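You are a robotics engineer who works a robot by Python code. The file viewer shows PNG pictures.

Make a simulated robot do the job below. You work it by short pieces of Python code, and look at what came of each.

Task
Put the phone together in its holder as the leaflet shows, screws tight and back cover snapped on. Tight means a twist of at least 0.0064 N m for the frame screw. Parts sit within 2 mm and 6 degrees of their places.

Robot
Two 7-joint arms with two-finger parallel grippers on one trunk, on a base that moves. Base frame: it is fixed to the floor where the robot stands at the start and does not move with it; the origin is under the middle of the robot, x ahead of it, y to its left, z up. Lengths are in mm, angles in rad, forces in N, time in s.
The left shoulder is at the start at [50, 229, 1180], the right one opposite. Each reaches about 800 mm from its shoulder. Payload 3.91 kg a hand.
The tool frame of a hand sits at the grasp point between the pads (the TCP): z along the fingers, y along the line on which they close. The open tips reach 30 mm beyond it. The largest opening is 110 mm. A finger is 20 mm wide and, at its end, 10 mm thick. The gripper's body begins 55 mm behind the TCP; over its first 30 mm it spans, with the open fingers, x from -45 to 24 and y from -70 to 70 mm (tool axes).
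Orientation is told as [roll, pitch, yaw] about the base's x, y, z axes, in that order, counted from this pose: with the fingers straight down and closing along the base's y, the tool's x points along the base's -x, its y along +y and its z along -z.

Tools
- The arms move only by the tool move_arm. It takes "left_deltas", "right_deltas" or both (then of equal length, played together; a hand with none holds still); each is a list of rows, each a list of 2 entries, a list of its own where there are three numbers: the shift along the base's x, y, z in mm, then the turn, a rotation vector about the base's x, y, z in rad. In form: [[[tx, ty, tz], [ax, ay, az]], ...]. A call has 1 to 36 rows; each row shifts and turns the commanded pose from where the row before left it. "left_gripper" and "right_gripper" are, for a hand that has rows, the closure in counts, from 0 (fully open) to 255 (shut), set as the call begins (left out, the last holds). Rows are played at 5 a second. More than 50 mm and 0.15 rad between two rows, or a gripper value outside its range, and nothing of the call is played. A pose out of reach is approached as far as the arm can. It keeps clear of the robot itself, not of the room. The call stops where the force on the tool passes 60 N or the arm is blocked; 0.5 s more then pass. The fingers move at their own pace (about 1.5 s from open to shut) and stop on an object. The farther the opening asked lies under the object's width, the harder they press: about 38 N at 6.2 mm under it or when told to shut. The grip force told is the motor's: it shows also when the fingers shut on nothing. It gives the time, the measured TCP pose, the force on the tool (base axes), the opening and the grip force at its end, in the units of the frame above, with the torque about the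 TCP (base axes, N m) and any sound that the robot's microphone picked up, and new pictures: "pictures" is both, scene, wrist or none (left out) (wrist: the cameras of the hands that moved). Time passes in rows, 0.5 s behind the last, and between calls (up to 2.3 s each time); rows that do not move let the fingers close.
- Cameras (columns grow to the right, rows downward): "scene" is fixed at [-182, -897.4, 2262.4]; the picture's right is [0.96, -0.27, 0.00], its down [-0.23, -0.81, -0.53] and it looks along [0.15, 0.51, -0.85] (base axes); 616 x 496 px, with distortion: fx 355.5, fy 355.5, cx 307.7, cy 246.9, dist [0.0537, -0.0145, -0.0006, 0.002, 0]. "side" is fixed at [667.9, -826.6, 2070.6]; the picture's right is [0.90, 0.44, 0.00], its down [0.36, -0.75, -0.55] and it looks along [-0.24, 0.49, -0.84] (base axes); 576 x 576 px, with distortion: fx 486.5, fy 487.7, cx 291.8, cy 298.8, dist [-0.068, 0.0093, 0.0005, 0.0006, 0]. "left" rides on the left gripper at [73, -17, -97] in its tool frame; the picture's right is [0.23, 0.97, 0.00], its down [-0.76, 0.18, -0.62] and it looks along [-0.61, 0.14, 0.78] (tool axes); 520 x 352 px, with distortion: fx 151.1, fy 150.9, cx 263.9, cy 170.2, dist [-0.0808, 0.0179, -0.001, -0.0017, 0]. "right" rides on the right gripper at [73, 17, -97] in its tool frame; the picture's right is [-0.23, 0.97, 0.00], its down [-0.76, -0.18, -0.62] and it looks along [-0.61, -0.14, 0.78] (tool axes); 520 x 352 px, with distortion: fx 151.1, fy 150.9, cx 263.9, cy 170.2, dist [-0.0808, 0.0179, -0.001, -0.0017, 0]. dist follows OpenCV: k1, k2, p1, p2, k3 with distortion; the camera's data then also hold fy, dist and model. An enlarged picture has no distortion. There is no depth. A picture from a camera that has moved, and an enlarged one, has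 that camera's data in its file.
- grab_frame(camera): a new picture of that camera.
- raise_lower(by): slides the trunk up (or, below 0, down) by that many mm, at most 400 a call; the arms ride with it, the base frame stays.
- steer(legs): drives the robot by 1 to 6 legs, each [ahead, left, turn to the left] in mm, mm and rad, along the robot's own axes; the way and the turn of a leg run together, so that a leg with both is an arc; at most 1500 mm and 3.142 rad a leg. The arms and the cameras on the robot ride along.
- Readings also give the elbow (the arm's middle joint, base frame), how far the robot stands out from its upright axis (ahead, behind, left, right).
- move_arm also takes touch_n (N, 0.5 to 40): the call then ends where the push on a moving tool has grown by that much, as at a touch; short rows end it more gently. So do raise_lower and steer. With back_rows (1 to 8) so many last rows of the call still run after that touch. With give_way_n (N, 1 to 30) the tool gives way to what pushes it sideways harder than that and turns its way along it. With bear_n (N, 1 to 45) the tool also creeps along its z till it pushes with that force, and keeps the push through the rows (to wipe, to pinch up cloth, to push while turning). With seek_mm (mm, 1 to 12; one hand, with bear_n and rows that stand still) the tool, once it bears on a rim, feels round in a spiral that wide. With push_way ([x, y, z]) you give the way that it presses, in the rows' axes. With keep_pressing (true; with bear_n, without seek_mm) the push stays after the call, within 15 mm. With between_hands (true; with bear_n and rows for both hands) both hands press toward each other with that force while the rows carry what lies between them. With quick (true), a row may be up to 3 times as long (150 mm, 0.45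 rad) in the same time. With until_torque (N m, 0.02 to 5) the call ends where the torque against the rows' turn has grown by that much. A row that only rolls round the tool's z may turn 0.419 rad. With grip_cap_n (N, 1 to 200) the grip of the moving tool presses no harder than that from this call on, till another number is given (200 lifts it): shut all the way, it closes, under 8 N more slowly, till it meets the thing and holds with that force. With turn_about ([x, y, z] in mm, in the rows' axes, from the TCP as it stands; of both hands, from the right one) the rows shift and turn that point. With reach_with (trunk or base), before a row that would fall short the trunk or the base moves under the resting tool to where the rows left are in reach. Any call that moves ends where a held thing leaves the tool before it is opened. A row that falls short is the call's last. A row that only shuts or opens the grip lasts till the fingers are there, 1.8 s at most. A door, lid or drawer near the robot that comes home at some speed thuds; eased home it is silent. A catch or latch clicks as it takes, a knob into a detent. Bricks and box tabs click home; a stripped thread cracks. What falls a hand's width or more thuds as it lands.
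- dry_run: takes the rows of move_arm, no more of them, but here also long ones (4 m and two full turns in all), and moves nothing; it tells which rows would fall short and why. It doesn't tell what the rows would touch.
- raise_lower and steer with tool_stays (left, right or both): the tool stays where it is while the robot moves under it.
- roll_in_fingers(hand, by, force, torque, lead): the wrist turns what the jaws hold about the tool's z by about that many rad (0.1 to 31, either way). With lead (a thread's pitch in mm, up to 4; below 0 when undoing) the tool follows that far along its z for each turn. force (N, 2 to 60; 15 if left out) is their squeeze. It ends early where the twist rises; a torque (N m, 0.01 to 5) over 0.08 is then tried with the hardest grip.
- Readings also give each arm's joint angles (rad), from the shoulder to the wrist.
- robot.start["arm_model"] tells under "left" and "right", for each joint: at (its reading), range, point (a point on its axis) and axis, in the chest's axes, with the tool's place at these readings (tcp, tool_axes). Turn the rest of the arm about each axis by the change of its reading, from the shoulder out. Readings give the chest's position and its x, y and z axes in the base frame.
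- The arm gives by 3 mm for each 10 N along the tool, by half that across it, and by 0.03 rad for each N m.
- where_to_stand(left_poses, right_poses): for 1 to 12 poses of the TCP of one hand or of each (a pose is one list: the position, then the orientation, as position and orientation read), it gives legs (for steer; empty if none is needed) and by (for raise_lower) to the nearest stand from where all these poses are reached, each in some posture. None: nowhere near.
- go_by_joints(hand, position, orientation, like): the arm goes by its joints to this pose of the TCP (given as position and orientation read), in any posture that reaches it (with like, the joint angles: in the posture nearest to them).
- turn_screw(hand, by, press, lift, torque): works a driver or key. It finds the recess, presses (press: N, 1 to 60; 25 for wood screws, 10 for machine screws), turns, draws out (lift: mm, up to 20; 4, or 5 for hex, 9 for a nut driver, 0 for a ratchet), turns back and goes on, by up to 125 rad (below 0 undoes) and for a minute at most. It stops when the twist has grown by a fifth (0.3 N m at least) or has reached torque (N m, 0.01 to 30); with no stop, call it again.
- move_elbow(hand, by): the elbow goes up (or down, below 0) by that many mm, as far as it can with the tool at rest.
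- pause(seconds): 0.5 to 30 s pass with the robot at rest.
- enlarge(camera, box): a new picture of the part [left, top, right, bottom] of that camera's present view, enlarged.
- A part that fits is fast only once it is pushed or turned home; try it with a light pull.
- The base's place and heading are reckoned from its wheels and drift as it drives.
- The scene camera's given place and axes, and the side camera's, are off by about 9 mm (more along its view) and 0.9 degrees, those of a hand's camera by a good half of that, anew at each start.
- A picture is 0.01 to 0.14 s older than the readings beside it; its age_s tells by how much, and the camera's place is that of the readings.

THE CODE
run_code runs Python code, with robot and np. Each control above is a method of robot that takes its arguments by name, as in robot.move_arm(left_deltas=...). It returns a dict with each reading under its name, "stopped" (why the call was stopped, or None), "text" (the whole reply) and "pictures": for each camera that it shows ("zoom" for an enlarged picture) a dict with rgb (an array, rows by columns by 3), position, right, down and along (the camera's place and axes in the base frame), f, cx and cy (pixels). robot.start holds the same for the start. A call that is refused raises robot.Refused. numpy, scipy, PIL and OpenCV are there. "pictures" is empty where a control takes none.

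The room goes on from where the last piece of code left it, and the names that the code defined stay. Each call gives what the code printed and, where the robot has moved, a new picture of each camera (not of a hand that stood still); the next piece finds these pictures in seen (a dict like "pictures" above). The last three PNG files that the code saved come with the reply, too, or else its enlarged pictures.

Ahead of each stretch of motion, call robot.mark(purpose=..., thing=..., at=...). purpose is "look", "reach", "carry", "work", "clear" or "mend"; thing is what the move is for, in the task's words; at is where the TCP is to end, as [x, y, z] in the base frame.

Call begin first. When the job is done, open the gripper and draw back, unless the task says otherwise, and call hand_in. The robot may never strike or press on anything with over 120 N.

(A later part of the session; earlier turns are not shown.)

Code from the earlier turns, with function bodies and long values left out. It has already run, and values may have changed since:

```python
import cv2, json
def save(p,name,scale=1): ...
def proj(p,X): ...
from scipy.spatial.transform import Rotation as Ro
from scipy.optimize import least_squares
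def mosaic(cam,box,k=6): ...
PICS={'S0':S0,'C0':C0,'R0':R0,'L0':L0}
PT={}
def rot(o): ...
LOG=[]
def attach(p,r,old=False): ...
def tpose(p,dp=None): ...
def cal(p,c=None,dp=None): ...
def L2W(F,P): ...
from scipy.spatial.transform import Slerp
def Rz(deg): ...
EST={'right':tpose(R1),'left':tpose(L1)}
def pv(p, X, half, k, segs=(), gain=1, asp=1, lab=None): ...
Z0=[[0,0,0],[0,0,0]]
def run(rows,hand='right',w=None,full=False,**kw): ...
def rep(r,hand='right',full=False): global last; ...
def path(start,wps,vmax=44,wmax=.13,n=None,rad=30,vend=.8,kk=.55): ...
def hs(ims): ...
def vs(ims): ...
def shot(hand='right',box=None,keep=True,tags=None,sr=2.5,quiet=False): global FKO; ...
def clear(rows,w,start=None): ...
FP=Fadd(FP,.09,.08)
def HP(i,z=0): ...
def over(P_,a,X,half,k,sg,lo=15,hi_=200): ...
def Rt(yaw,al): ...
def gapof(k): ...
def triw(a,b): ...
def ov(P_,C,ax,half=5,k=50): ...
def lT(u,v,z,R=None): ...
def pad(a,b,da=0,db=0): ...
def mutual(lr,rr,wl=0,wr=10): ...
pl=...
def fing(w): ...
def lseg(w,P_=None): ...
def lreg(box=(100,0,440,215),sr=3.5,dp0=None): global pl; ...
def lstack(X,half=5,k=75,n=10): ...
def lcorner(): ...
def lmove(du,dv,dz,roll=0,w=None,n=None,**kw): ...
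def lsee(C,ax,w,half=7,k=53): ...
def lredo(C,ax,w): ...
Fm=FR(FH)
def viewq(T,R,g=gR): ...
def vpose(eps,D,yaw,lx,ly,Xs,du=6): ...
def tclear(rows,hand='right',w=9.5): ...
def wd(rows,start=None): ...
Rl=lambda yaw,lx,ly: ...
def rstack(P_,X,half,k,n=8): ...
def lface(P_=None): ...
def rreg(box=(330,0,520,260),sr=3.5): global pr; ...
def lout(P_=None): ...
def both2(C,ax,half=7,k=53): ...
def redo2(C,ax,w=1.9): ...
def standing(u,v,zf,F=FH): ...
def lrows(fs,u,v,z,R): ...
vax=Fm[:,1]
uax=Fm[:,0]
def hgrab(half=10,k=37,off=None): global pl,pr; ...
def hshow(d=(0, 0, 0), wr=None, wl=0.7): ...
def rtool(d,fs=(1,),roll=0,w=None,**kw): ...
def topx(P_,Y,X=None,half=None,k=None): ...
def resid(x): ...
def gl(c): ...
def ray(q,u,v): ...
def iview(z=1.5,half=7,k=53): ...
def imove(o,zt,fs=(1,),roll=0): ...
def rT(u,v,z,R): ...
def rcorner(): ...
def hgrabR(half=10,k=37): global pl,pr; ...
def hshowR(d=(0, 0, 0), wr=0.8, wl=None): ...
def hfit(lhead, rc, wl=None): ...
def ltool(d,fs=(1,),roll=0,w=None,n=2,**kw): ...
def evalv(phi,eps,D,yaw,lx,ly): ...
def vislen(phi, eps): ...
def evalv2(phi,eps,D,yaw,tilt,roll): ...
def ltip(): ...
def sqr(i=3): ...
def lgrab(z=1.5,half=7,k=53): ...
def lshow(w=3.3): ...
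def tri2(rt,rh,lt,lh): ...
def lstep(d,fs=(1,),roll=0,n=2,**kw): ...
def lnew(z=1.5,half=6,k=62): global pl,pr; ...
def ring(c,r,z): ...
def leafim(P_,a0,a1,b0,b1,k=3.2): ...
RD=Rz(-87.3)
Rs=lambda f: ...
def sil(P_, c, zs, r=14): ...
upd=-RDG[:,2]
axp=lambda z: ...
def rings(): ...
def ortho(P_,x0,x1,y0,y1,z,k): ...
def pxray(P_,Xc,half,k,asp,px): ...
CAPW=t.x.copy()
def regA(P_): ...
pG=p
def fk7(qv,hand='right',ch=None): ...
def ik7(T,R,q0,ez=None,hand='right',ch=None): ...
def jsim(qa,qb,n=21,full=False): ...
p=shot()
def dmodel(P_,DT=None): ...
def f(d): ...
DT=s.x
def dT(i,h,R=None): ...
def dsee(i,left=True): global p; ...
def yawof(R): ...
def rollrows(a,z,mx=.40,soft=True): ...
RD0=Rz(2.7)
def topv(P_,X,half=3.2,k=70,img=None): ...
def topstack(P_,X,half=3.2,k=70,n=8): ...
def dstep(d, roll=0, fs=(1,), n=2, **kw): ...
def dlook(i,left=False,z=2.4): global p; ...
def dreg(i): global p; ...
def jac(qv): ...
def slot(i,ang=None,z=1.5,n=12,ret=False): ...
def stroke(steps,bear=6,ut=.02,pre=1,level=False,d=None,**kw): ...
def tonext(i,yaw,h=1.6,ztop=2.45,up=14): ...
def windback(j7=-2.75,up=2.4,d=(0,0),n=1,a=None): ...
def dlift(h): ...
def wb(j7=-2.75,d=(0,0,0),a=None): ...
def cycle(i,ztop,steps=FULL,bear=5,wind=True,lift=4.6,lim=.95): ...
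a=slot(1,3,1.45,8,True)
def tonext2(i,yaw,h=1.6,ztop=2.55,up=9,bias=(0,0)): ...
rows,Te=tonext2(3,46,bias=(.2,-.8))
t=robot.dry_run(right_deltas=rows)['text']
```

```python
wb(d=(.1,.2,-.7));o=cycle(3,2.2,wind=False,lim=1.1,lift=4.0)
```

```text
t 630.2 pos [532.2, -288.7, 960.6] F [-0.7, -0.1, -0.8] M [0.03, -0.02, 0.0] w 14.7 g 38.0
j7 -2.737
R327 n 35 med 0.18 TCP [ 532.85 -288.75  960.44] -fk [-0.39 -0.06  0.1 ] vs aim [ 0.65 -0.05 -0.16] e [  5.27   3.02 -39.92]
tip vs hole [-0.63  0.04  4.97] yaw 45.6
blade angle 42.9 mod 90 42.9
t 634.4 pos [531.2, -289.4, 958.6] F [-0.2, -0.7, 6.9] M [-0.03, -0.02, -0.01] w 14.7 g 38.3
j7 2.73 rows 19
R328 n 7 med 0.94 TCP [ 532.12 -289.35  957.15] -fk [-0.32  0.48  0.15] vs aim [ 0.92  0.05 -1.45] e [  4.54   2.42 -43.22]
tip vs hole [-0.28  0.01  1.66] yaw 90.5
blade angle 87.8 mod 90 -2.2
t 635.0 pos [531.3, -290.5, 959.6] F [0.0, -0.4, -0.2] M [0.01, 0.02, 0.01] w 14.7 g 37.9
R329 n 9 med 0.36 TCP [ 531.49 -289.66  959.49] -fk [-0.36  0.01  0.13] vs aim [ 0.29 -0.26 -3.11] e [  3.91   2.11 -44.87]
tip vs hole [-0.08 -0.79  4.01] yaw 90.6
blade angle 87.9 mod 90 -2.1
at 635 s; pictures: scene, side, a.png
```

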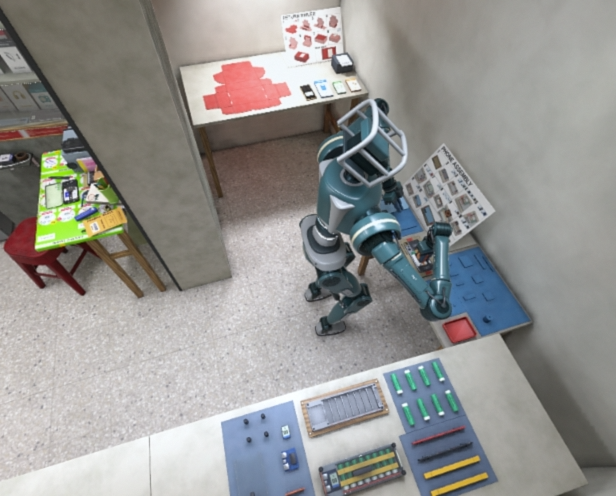

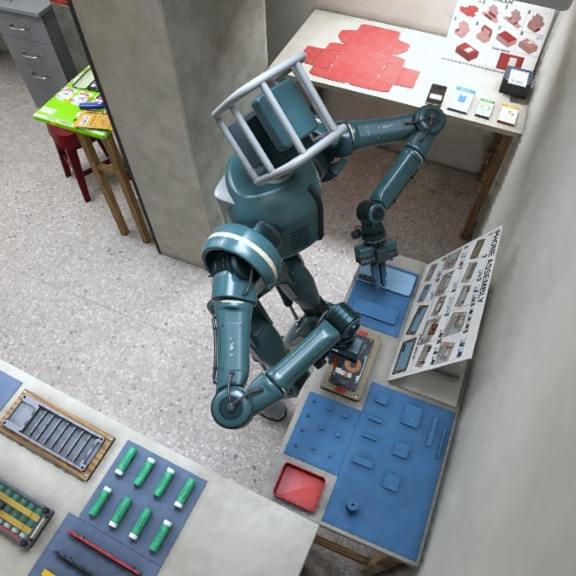

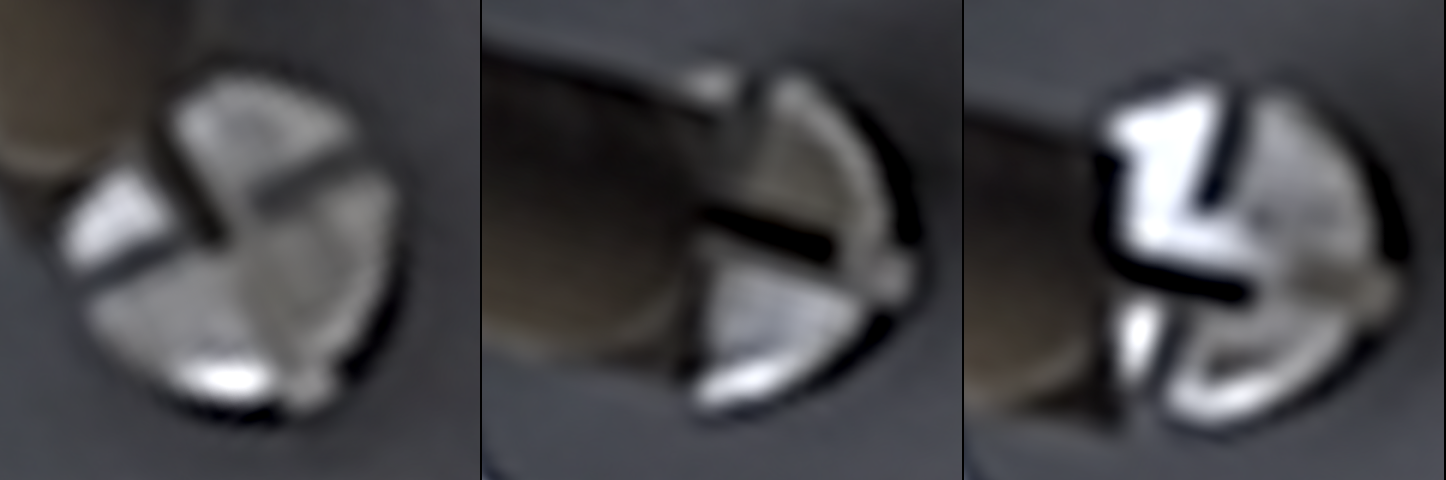

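```python
wb(d=(.3,.1,-1.3));o=cycle(3,1.9,wind=False,lim=1.1,lift=4.0)
```

```text
t 638.7 pos [531.8, -290.3, 959.1] F [-0.7, 1.0, -0.2] M [-0.02, 0.0, 0.0] w 14.7 g 38.1
j7 -2.73
R330 n 35 med 0.20 TCP [ 532.37 -289.3   959.14] -fk [-0.09  0.2   0.51] vs aim [0.57 1.   0.04] e [  4.79   2.47 -45.22]
tip vs hole [-0.21 -0.65  3.66] yaw 44.7
blade angle 42.0 mod 90 42.0
t 642.9 pos [531.2, -289.9, 956.5] F [0.3, -0.5, 2.6] M [0.0, -0.01, 0.0] w 14.7 g 38.1
j7 2.73 rows 19
R331 n 8 med 0.68 TCP [ 531.68 -288.46  957.27] -fk [-0.52  0.08  0.05] vs aim [0.48 1.44 0.77] e [  4.1    3.31 -47.09]
tip vs hole [-0.9  -0.25  1.79] yaw 90.0
blade angle 87.3 mod 90 -2.7
t 643.4 pos [531.0, -289.9, 958.3] F [-0.5, -0.6, -0.4] M [-0.02, 0.0, 0.0] w 14.7 g 38.3
R332 n 8 med 0.53 TCP [ 531.23 -288.36  959.79] -fk [-0.51  0.71  0.36] vs aim [ 0.03  1.54 -0.71] e [  3.65   3.41 -48.57]
tip vs hole [-0.89 -1.05  4.31] yaw 89.4
blade angle 86.7 mod 90 -3.3
at 643 s; pictures: scene, side, a.png
```

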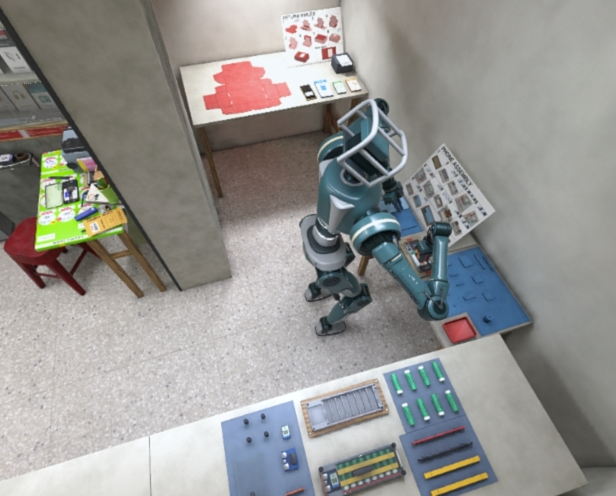

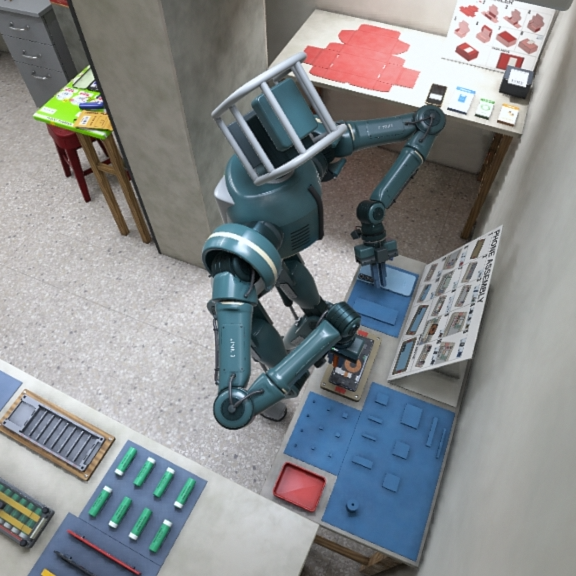

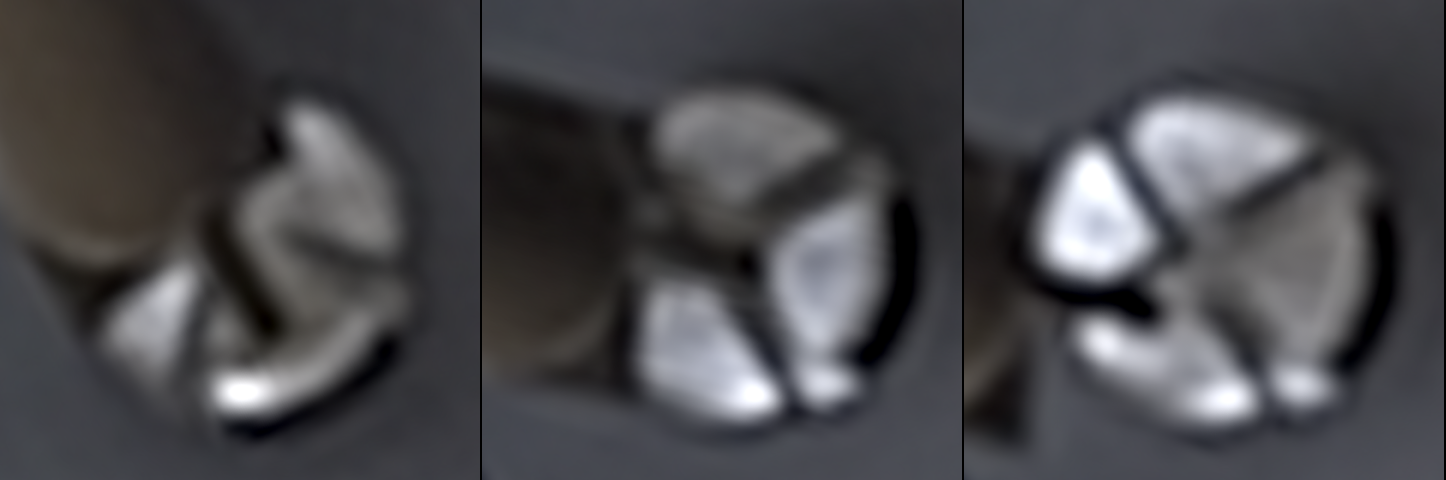

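```python
wb(a=np.radians(195),d=(.5,.5,-.9));o=cycle(3,1.65,steps=[.1]+[.14]*8+[.1]*18,bear=10,wind=False,lift=0,lim=.85)
```

```text
t 646.0 pos [529.8, -290.9, 958.4] F [-0.5, 0.4, -0.3] M [-0.01, -0.01, 0.0] w 14.7 g 37.6
j7 -0.654
R333 n 16 med 0.12 TCP [ 530.67 -290.7   958.58] -fk [-0.53  0.06  0.11] vs aim [0.87 0.2  0.18] e [  3.09   1.06 -49.78]
tip vs hole [-1.04 -1.34  3.1 ] yaw -75.5
blade angle -78.2 mod 90 11.8
at 646 s; pictures: scene, right, side, a.png
```

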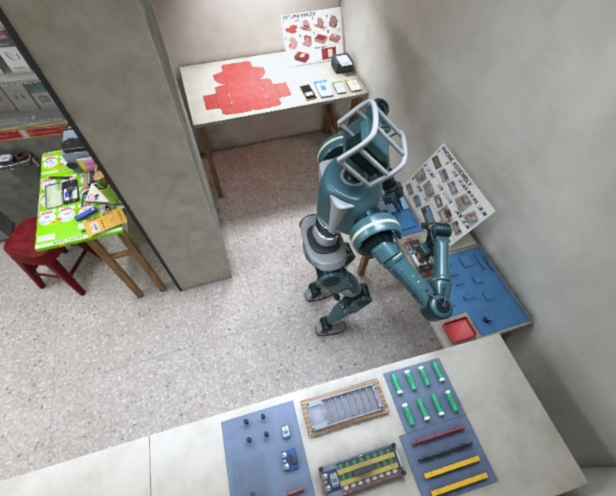

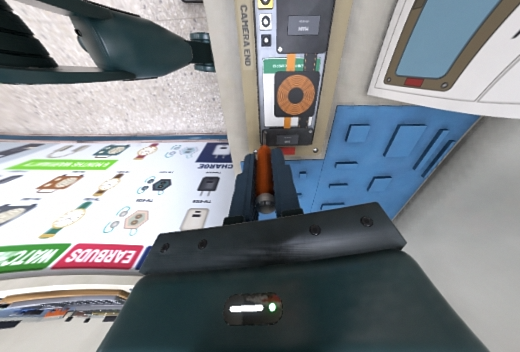

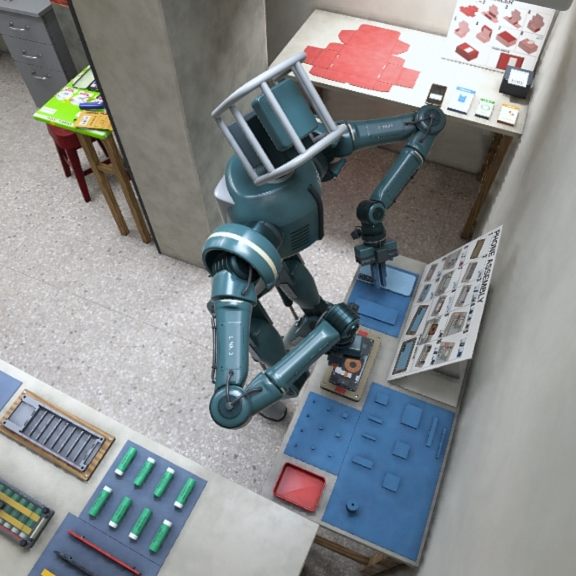

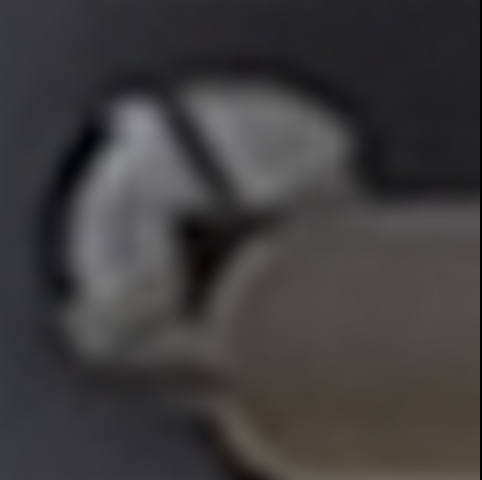

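```python
r=dstep([.3,.55,-.4],0,(.65,.35),n=1);o=cycle(3,1.55,steps=[.1]+[.14]*8+[.1]*18,bear=10,wind=False,lift=0,lim=.85)
```

```text
t 646.6 pos [532.3, -293.6, 957.1] F [-0.4, -0.3, 1.1] M [-0.03, 0.01, 0.01] w 14.7 g 37.8
R334 n 14 med 0.15 TCP [ 532.2  -292.03  957.54] -fk [-0.17  0.35  0.55] vs aim [ 1.84 -0.85 -0.46] e [  4.06   0.01 -50.42]
tip vs hole [ 0.32 -0.05  2.06] yaw -75.6
blade angle -78.3 mod 90 11.7
t 652.5 pos [530.6, -290.2, 956.7] F [0.0, -0.6, 0.8] M [0.03, 0.02, 0.02] w 14.7 g 38.0 STOP stopped in row 25 (right hand): the torque grew by the amount asked; the commanded pose is now the measured one
    ['stopped in row 25 (right hand): the torque grew by the amount asked; the commanded pose is now the measured one']
j7 1.819 rows 29
R335 n 53 med 0.19 TCP [ 530.95 -289.94  957.19] -fk [-0.43  0.31  0.1 ] vs aim [0.35 0.26 0.49] e [  2.81   2.1  -50.78]
tip vs hole [-0.11 -0.21  1.7 ] yaw 141.8
blade angle 139.1 mod 90 -40.9
at 652 s; pictures: scene, right, side, a.png
```

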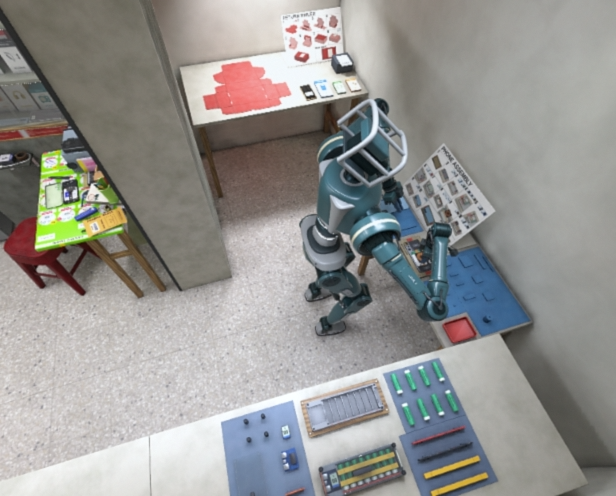

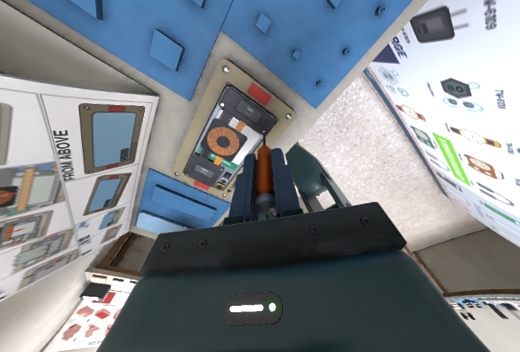

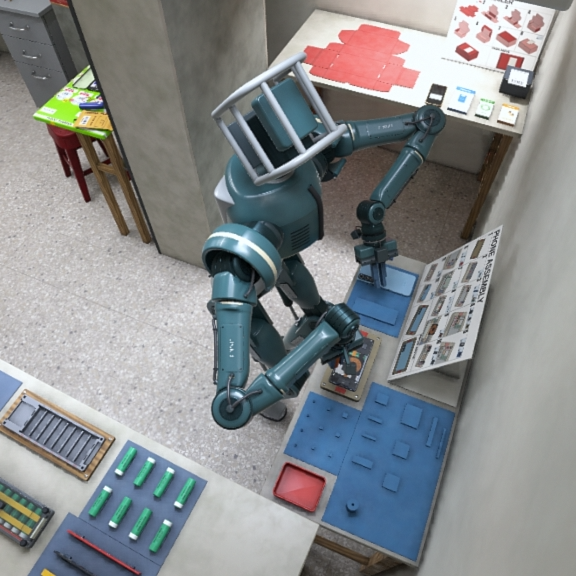

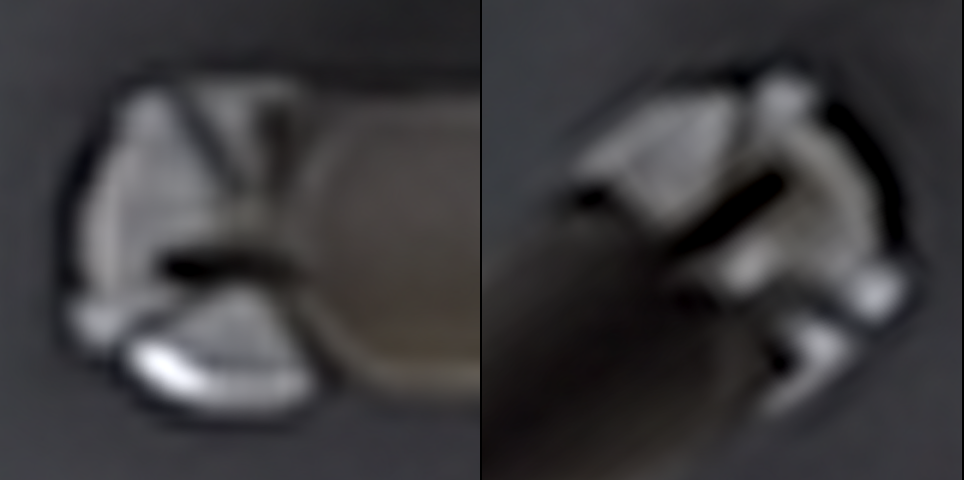

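```python
a=slot(3,-21,1.5,8,True);r=stroke([.035]*8,bear=10,pre=3);o=dreg(3);save(hs([a,slot(3,-21,1.5,8,True)]),'a.png')
print([ (l['time_s'],k,v) for l in LOG[-140:] for k,v in l.items() if 'sound' in k.lower() or 'heard' in k.lower()])
print(set(k for l in LOG for k in l))
```

```text
blade angle 139.1 mod 90 -40.9
t 654.0 pos [530.4, -289.9, 956.7] F [1.0, 0.1, 0.9] M [-0.03, -0.01, 0.02] w 14.7 g 37.8 STOP stopped in row 5 (right hand): the torque grew by the amount asked; the commanded pose is now the measured one
    ['stopped in row 5 (right hand): the torque grew by the amount asked; the commanded pose is now the measured one']
j7 1.845 rows 11
R336 n 50 med 0.27 TCP [ 530.67 -289.63  957.13] -fk [-0.51  0.79 -0.17] vs aim [0.27 0.27 0.43] e [  2.52   2.41 -50.84]
tip vs hole [-0.25 -0.25  1.64] yaw 140.4
blade angle 137.7 mod 90 -42.3
[]
{'left_grip_force', 'right_moment', 'right hand out of reach, approached as far as the arm can', 'stands out', 'left_force', 'heard', 'left_moment', 'right_elbow', 'text', 'right_mean force', 'time_s', 'right_grip_force', "right joints allow a turn about the tool's z of", 'left_gripper_width', 'stopped in row 8 (right hand)', 'left_joint angles', 'left_position', 'stopped in row 25 (right hand)', 'stopped in row 6 (right hand)', "left joints allow a turn about the tool's z of", 'stopped in row 11 (right hand)', 'stopped in row 3 (right hand)', 'turned', 'left_elbow', 'robot x, y, heading', 'left_mean force', 'right_position', 'stopped in row 5 (right hand)', 'right_gripper_width', 'left_orientation', 'right_joint angles', 'chest axes', 'stopped in row 24 (right hand)', 'stopped', 'trunk travel left (down, up)', 'stopped in row 2 (right hand)', 'right_orientation', 'chest position', 'right_force'}
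at 654 s; pictures: scene, side, a.png
```

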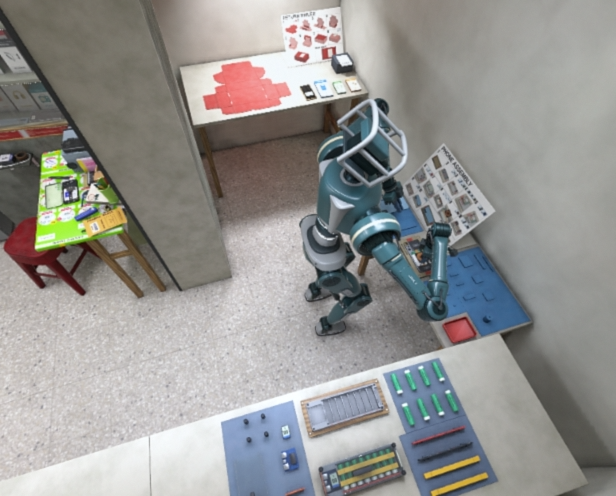

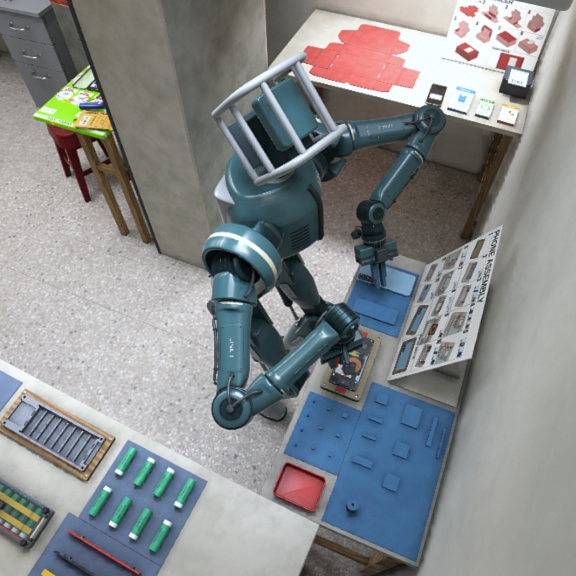

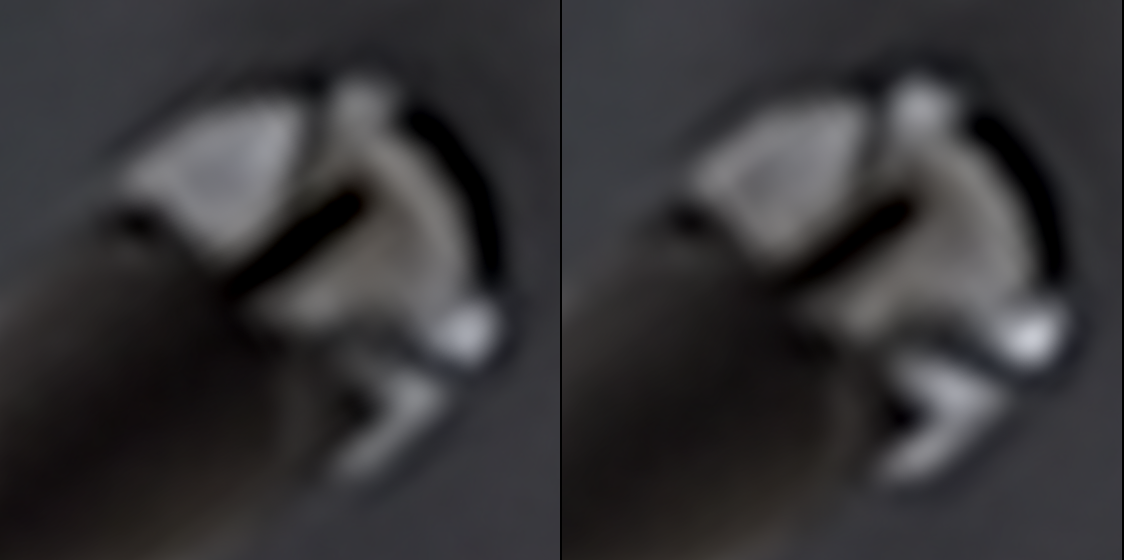

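```python
lreg(box=(100,80,250,190));pC=attach(mosaic('left',[230,0,500,150],6),last);pC['dp']=pl['dp'].copy();pC['Tp']=pl['Tp'];pC['TR']=pl['TR']
print({k:PT[k].round(1) for k in PT if k.startswith('cov')})
X=np.array([556,75,853.]);res=[]
for k,P_ in PICS.items():
    try:q=cal(P_)
    except: continue
    Hh,Ww=P_['rgb'].shape[:2];ok=0
    for dx in(-75,0,75):
        Y=X+[dx,0,0];d=Y-q['position']
        if d@q['along']<20: continue
        u,v=proj(q,Y)[0]
        if 20<u<Ww-20 and 20<v<Hh-20 and P_['rgb'][int(v),int(u)].sum()>0: ok+=1
    if ok>=2: res.append((round(q['f']/np.linalg.norm(X-q['position']),1),k,ok))
print(sorted(res,reverse=True)[:14])
save(pC['rgb'][::2,::2],'a.png')
```

```text
left n 26 med 0.15 dp [ 0.84  1.22 -0.68] [-0.04 -0.12 -0.03] TCP [540.1    6.28 937.9 ]
{'cov_0': array([493.8,  50.5, 853.6]), 'cov_1': array([509.1,  46.5, 853.4]), 'cov_2': array([511.6,  52.1, 853.5]), 'cov_3': array([479.4,  52.3, 853.4]), 'cov_4': array([498.8,  43.6, 853.4])}
[(np.float64(5.0), 'R4', 3), (np.float64(4.9), 'R7', 3), (np.float64(4.9), 'R6', 3), (np.float64(4.9), 'R5', 2), (np.float64(4.5), 'R2', 3), (np.float64(3.2), 'R308', 2), (np.float64(3.2), 'R307', 2), (np.float64(3.2), 'R305', 2), (np.float64(3.2), 'R304', 2), (np.float64(3.2), 'R303', 2), (np.float64(3.1), 'R92', 2), (np.float64(3.1), 'R88', 2), (np.float64(3.1), 'R87', 2), (np.float64(3.1), 'R86', 2)]
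at 654 s; pictures: a.png
```

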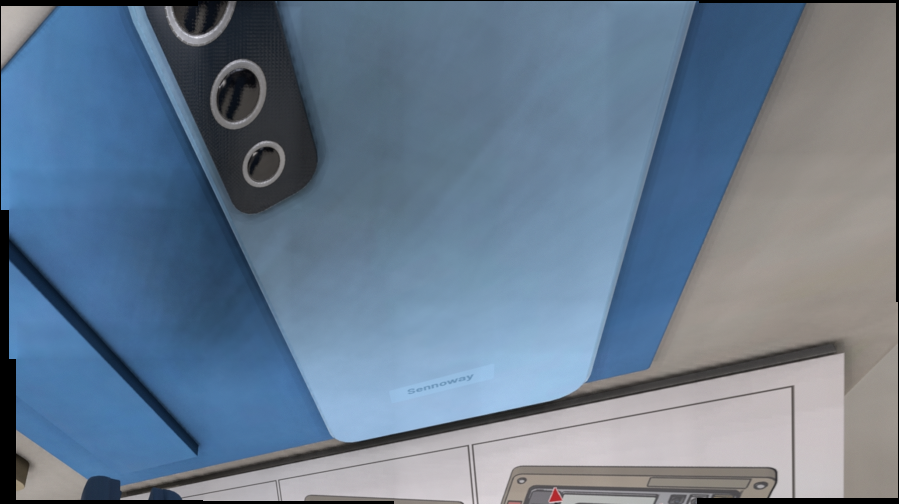

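```python
ims=[]
for k in('R4','R7','R2'):
    ims.append(ortho(PICS[k],455,665,20,130,852.5,3.5));print(k,cal(PICS[k])['position'].round())
ims.append(ortho(pC,455,665,20,130,852.5,3.5))
save(vs([hs(ims[:2]),hs(ims[2:])]),'a.png')
save(vs([pv(PICS[k],[556,60,850],100,7,(),1.3,.35,k) for k in('R4','R287','R92')]),'b.png')
```

```text
R4 [478. -36. 975.]
R7 [478. -36. 976.]
R2 [ 476.  -33. 1002.]
at 654 s; pictures: a.png, b.png
```

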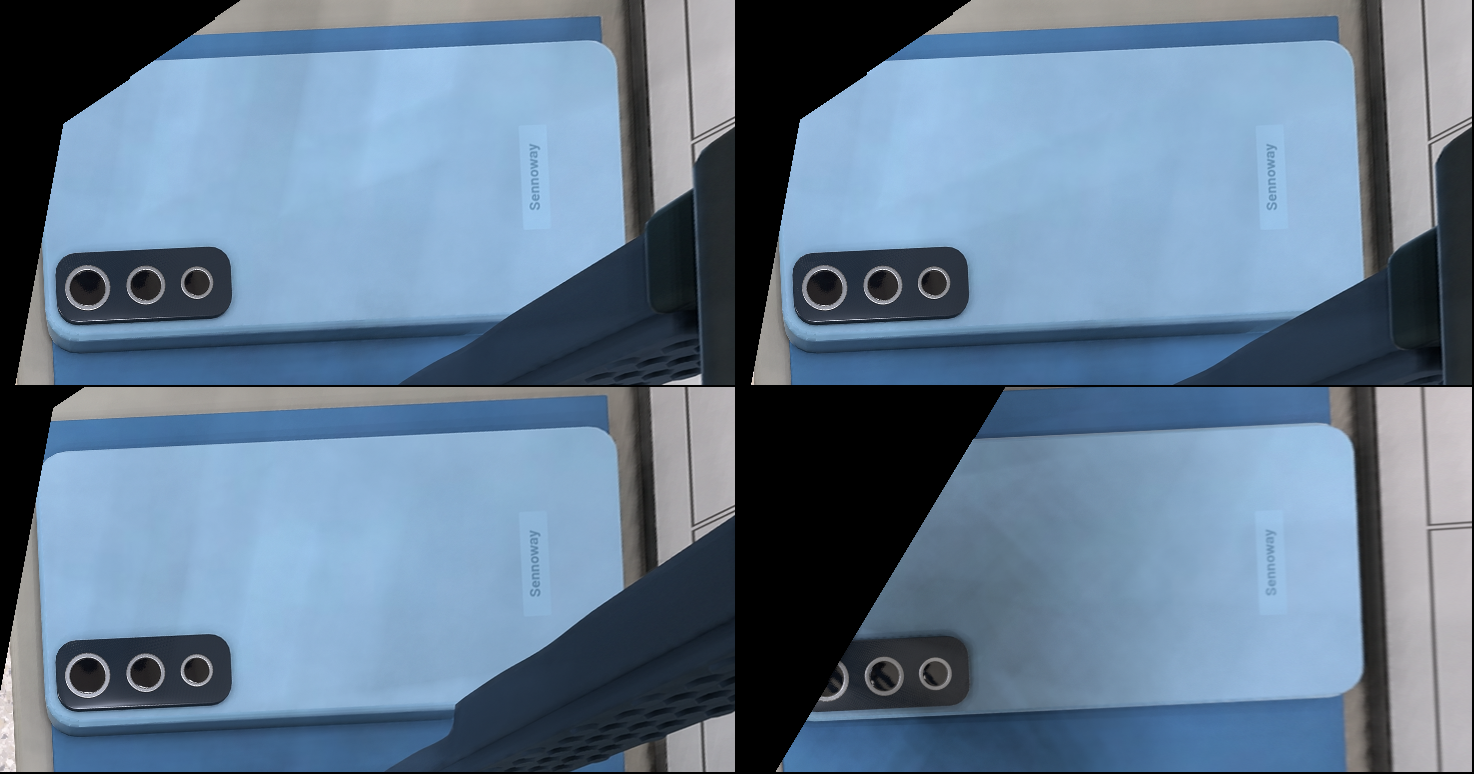

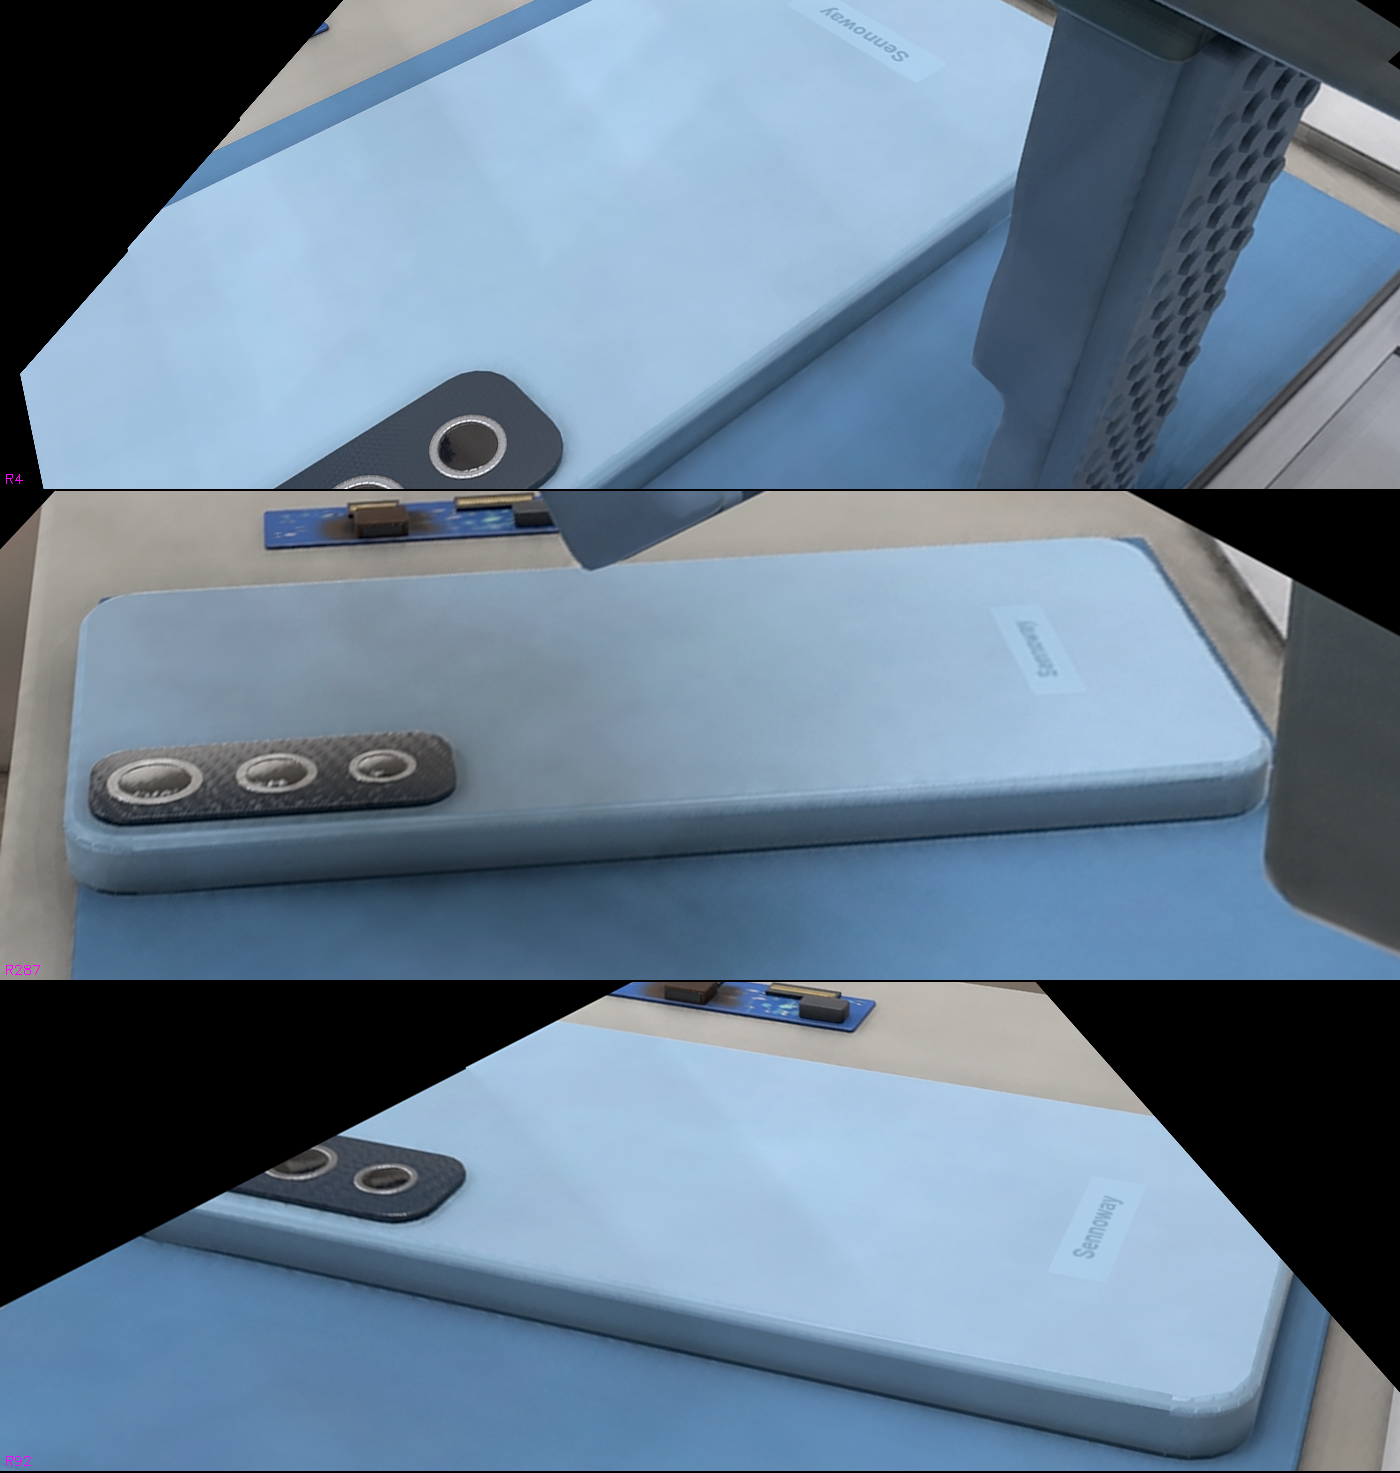

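```python
for l in LOG:
    if 'heard' in l: print(l['time_s'],l['heard'],l['right_position'],l.get('right_mean force',l['right_force']))
qL=np.array(last['left_joint angles'])
for T,y in(([556,75,875],2.7),([560,-100,930],-45),([560,-230,890],-87.3)):
    qL,e=ik7(np.array(T,float),Rz(y),qL,hand='left');print(T,qL,e)
X=L2W(FP,[0,0,858])[0];s=np.arange(-110,110,1/6.);t_=np.arange(62,-62,-1/6.);G=X+s[None,:,None]*uax+t_[:,None,None]*vax
P_=PICS['R272'];uv=proj(cal(P_),G.reshape(-1,3)).reshape(len(t_),len(s),2).astype(np.float32);save(cv2.remap(P_['rgb'],uv[...,0],uv[...,1],cv2.INTER_CUBIC),'a.png');print(cal(P_)['position'])
```

```text
89.2 snap [574.9, -156.5, 890.2] [-0.9, -0.1, 2.9]
95.8 snap [564.7, -305.2, 890.3] [0.8, -0.6, 5.2]
97.9 snap [529.1, -195.3, 892.8] [-1.1, -1.7, 8.0]
99.2 snap [529.8, -180.6, 892.2] [-0.3, -0.3, 5.5]
100.5 snap [528.8, -159.0, 893.0] [1.2, -1.9, 6.1]
102.0 snap [553.6, -151.2, 890.2] [-0.3, -0.2, 5.5]
103.3 snap [572.8, -151.0, 891.4] [-0.4, -3.6, 6.5]
114.2 snap [546.8, -290.7, 887.9] [0.9, 0.0, 2.4]
128.1 snap [533.1, -306.5, 890.8] [1.4, 0.7, 3.8]
140.6 snap, snap [560.2, -245.1, 889.2] [2.9, -0.5, -0.7]
154.5 snap [592.8, -297.9, 891.5] [-1.6, -1.4, 2.5]
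178.7 snap [561.2, -247.5, 891.5] [-0.6, -1.7, 4.4]
193.7 snap [570.0, -243.9, 892.2] [-1.3, -0.3, 8.5]
208.3 snap [563.9, -296.4, 895.0] [-0.7, -1.3, 5.6]
221.8 snap [568.9, -179.1, 893.2] [-1.1, 1.6, 2.5]
[556, 75, 875] [ 1.62  0.65 -2.05  2.14 -1.79  1.17 -1.58] 0.0002609443023230345
[560, -100, 930] [ 1.64  0.11 -1.84  1.82 -1.57  1.3  -2.24] 0.0003326851178486546
[560, -230, 890] [ 1.5  -0.31 -1.85  1.31 -1.56  1.31 -3.05] 0.0004337047646398856
[ 607.81 -206.78 1123.99]
at 654 s; pictures: a.png
```

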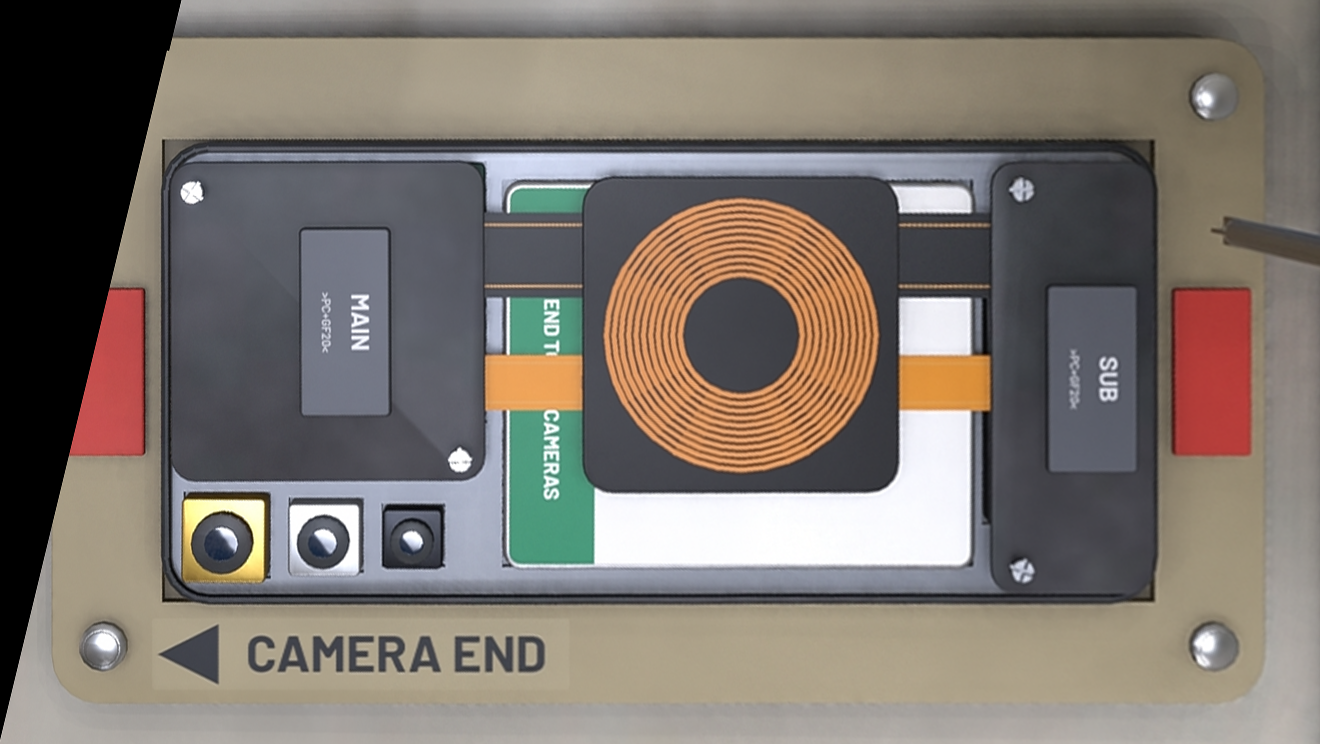

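```python
qq=np.array([1.3,.6,-1.4,2.07,-1.7,1.7,-.2])
for T,y in(([560,-230,890],-87.3),([560,-80,930],-45),([545,75,875],2.7)):
    qq,e=ik7(np.array(T,float),Rz(y),qq);print(T,qq,round(e,2))
# the stand's hole, from the picture taken when the driver was grasped
uH=pxray(pG,CAPW-upd*35,32,11,1.2,(335,715));qG=cal(pG);t=least_squares(lambda x:proj(qG,np.r_[x,880.5])[0]-uH,[701,-579]);HS_=np.r_[t.x,880.5];print('hole',HS_)
T_,R_=tpose(p);EST['right']=(T_,R_);EST['left']=(np.array(last['left_position']),rot(last['left_orientation']))
Th=HS_+[0,0,9]-RD@DT;y0=yawof(R_);dy=(-87.3-y0)%360
rr=path(EST['right'],[(T_+[0,0,10],None),(T_+[55,-55,40],Rz(y0+dy*.3)),(Th+[-22,35,22],RD),(Th+[0,0,6],RD),(Th,RD)],vmax=34,wmax=.14,rad=20,n=1)
TLK,RLK=np.array([490,290,965.]),Rt(-15,8)
lr=path(EST['left'],[(np.array([520,110,975.]),Rt(-35,25)),(TLK,RLK)],vmax=26,wmax=.08);print(len(rr),len(lr));lr=lr+[Z0]*(len(rr)-len(lr))
clear(rr,15);mutual(lr,rr,9,15);t=robot.dry_run(left_deltas=lr,right_deltas=rr)['text'];print(t)
if 'every row is in reach' in t:
    robot.mark(purpose='carry',thing='screwdriver',at=(HS_+[0,0,-38]-RD@DT).tolist())
    r=run(rr,left_deltas=lr);print(last['right_joint angles'],last['left_position'])
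    p=shot();regA(p);T_,R_=tpose(p);print('tip vs hole',T_+R_@DT-HS_)
    X=HS_+[0,0,3];save(over(p,rstack(p,X,16,23,3),X,16,23,dmodel(p)+[ring(HS_[:2],3,880.5),ring(HS_[:2],12.5,880.5)],5,230),'a.png')
```

```text
[560, -230, 890] [ 1.16  0.89 -1.49  2.19 -1.92  1.52 -0.31] 0.0
[560, -80, 930] [ 1.3   0.38 -1.52  2.   -1.81  1.63 -0.74] 0.0
[545, 75, 875] [ 1.27 -0.13 -1.67  1.52 -1.87  1.5  -1.51] 0.0
hole [ 702.09 -576.39  880.5 ]
24 16
24 rows; clearance {'leaflet': (145.2, 8), 'wall': (129.4, 21), 'driver': (999.0, 0), 'table': (85.6, 0)}
hands / left-table / left-holder
[[ 99.  99.  99.  99.  99.  99.  99.  99.  99.  99.  99.  99.  99.  99.  99.  99.  99.  99.  99.  99.  99.  99.  99.  99.]
 [ 68.  71.  76.  85.  93.  98. 100.  98.  97.  96.  94.  93.  92.  92.  92.  92.  92.  92.  92.  92.  92.  92.  92.  92.]
 [126. 136. 155. 181. 207. 233. 258. 283. 308. 332. 354. 375. 388. 394. 397. 398. 398. 398. 398. 398. 398. 398. 398. 398.]]
left hand would fall short: row 3, 4, 5, 6, 7, 8, 9, 10, 11, 12, 14 (row 3: joint 4 at its end (1 is at the shoulder); short by 17.0 mm and 0.035 rad; another posture of the arm reaches the last pose; with reach_with the robot looks for a place from which the rows are in reach)
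at 654 s; pictures: scene, side
```

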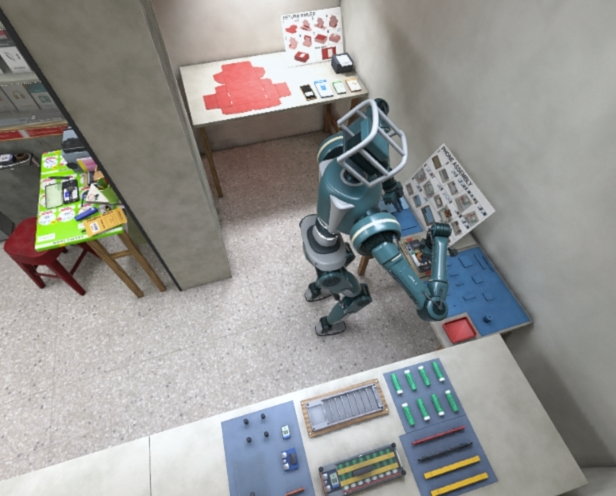

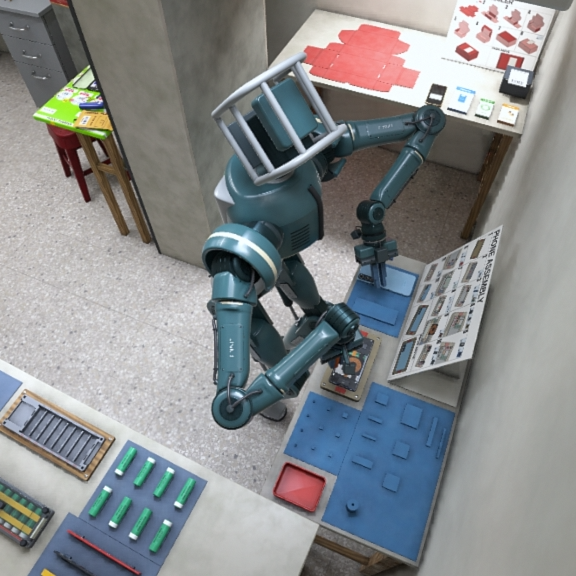

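```python
TLK,RLK=np.array([535,300,945.]),Rt(-10,0)
lr=path(EST['left'],[(np.array([556,45,945.]),Rt(-35,15)),(np.array([550,150,945.]),Rt(-22,0)),(TLK,RLK)],vmax=26,wmax=.1);print(len(rr),len(lr));lr=lr+[Z0]*(len(rr)-len(lr))
mutual(lr,rr,9,15);t=robot.dry_run(left_deltas=lr,right_deltas=rr)['text'];print(t)
if 'every row is in reach' in t:
    robot.mark(purpose='carry',thing='screwdriver',at=(HS_+[0,0,-38]-RD@DT).tolist())
    r=run(rr,left_deltas=lr);print(last['right_joint angles'],last['left_position'])
    p=shot();regA(p);T_,R_=tpose(p);print('tip vs hole',T_+R_@DT-HS_)
    X=HS_+[0,0,3];save(over(p,rstack(p,X,16,23,3),X,16,23,dmodel(p)+[ring(HS_[:2],3,880.5),ring(HS_[:2],12.5,880.5)],5,230),'a.png')
```

```text
24 18
hands / left-table / left-holder
[[ 99.  99.  99.  99.  99.  99.  99.  99.  99.  99.  99.  99.  99.  99.  99.  99.  99.  99.  99.  99.  99.  99.  99.  99.]
 [ 66.  67.  67.  69.  70.  71.  72.  72.  72.  73.  73.  73.  73.  73.  73.  73.  73.  73.  73.  73.  73.  73.  73.  73.]
 [123. 127. 135. 147. 162. 179. 199. 224. 247. 267. 289. 312. 336. 360. 380. 389. 393. 395. 395. 395. 395. 395. 395. 395.]]
every row is in reach
t 659.0 pos [702.2, -577.4, 983.6] F [0.4, 0.3, -1.3] M [0.01, 0.02, 0.0] w 14.7 g 38.4
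[1.101, 1.136, -0.857, 1.23, -1.854, 1.768, -1.607] [535.4, 298.7, 942.7]
   (trunk moved)
R337 n 0 med -1.00 TCP [ 702.8  -577.63  983.18] -fk [0. 0. 0.] vs aim [ 0.82 -0.34  0.42] e [  3.34   2.07 -50.42]
13 marks, dp [-0.31  0.57  0.34] [-0.01  0.11 -0.09] res 0.6
cap in tool [ 0.61 -3.09 16.89] axis [ 0.02 -0.02 -1.  ]
tip vs hole [ 0.18 -0.08  9.76]
at 659 s; pictures: scene, right, left, side, a.png
```

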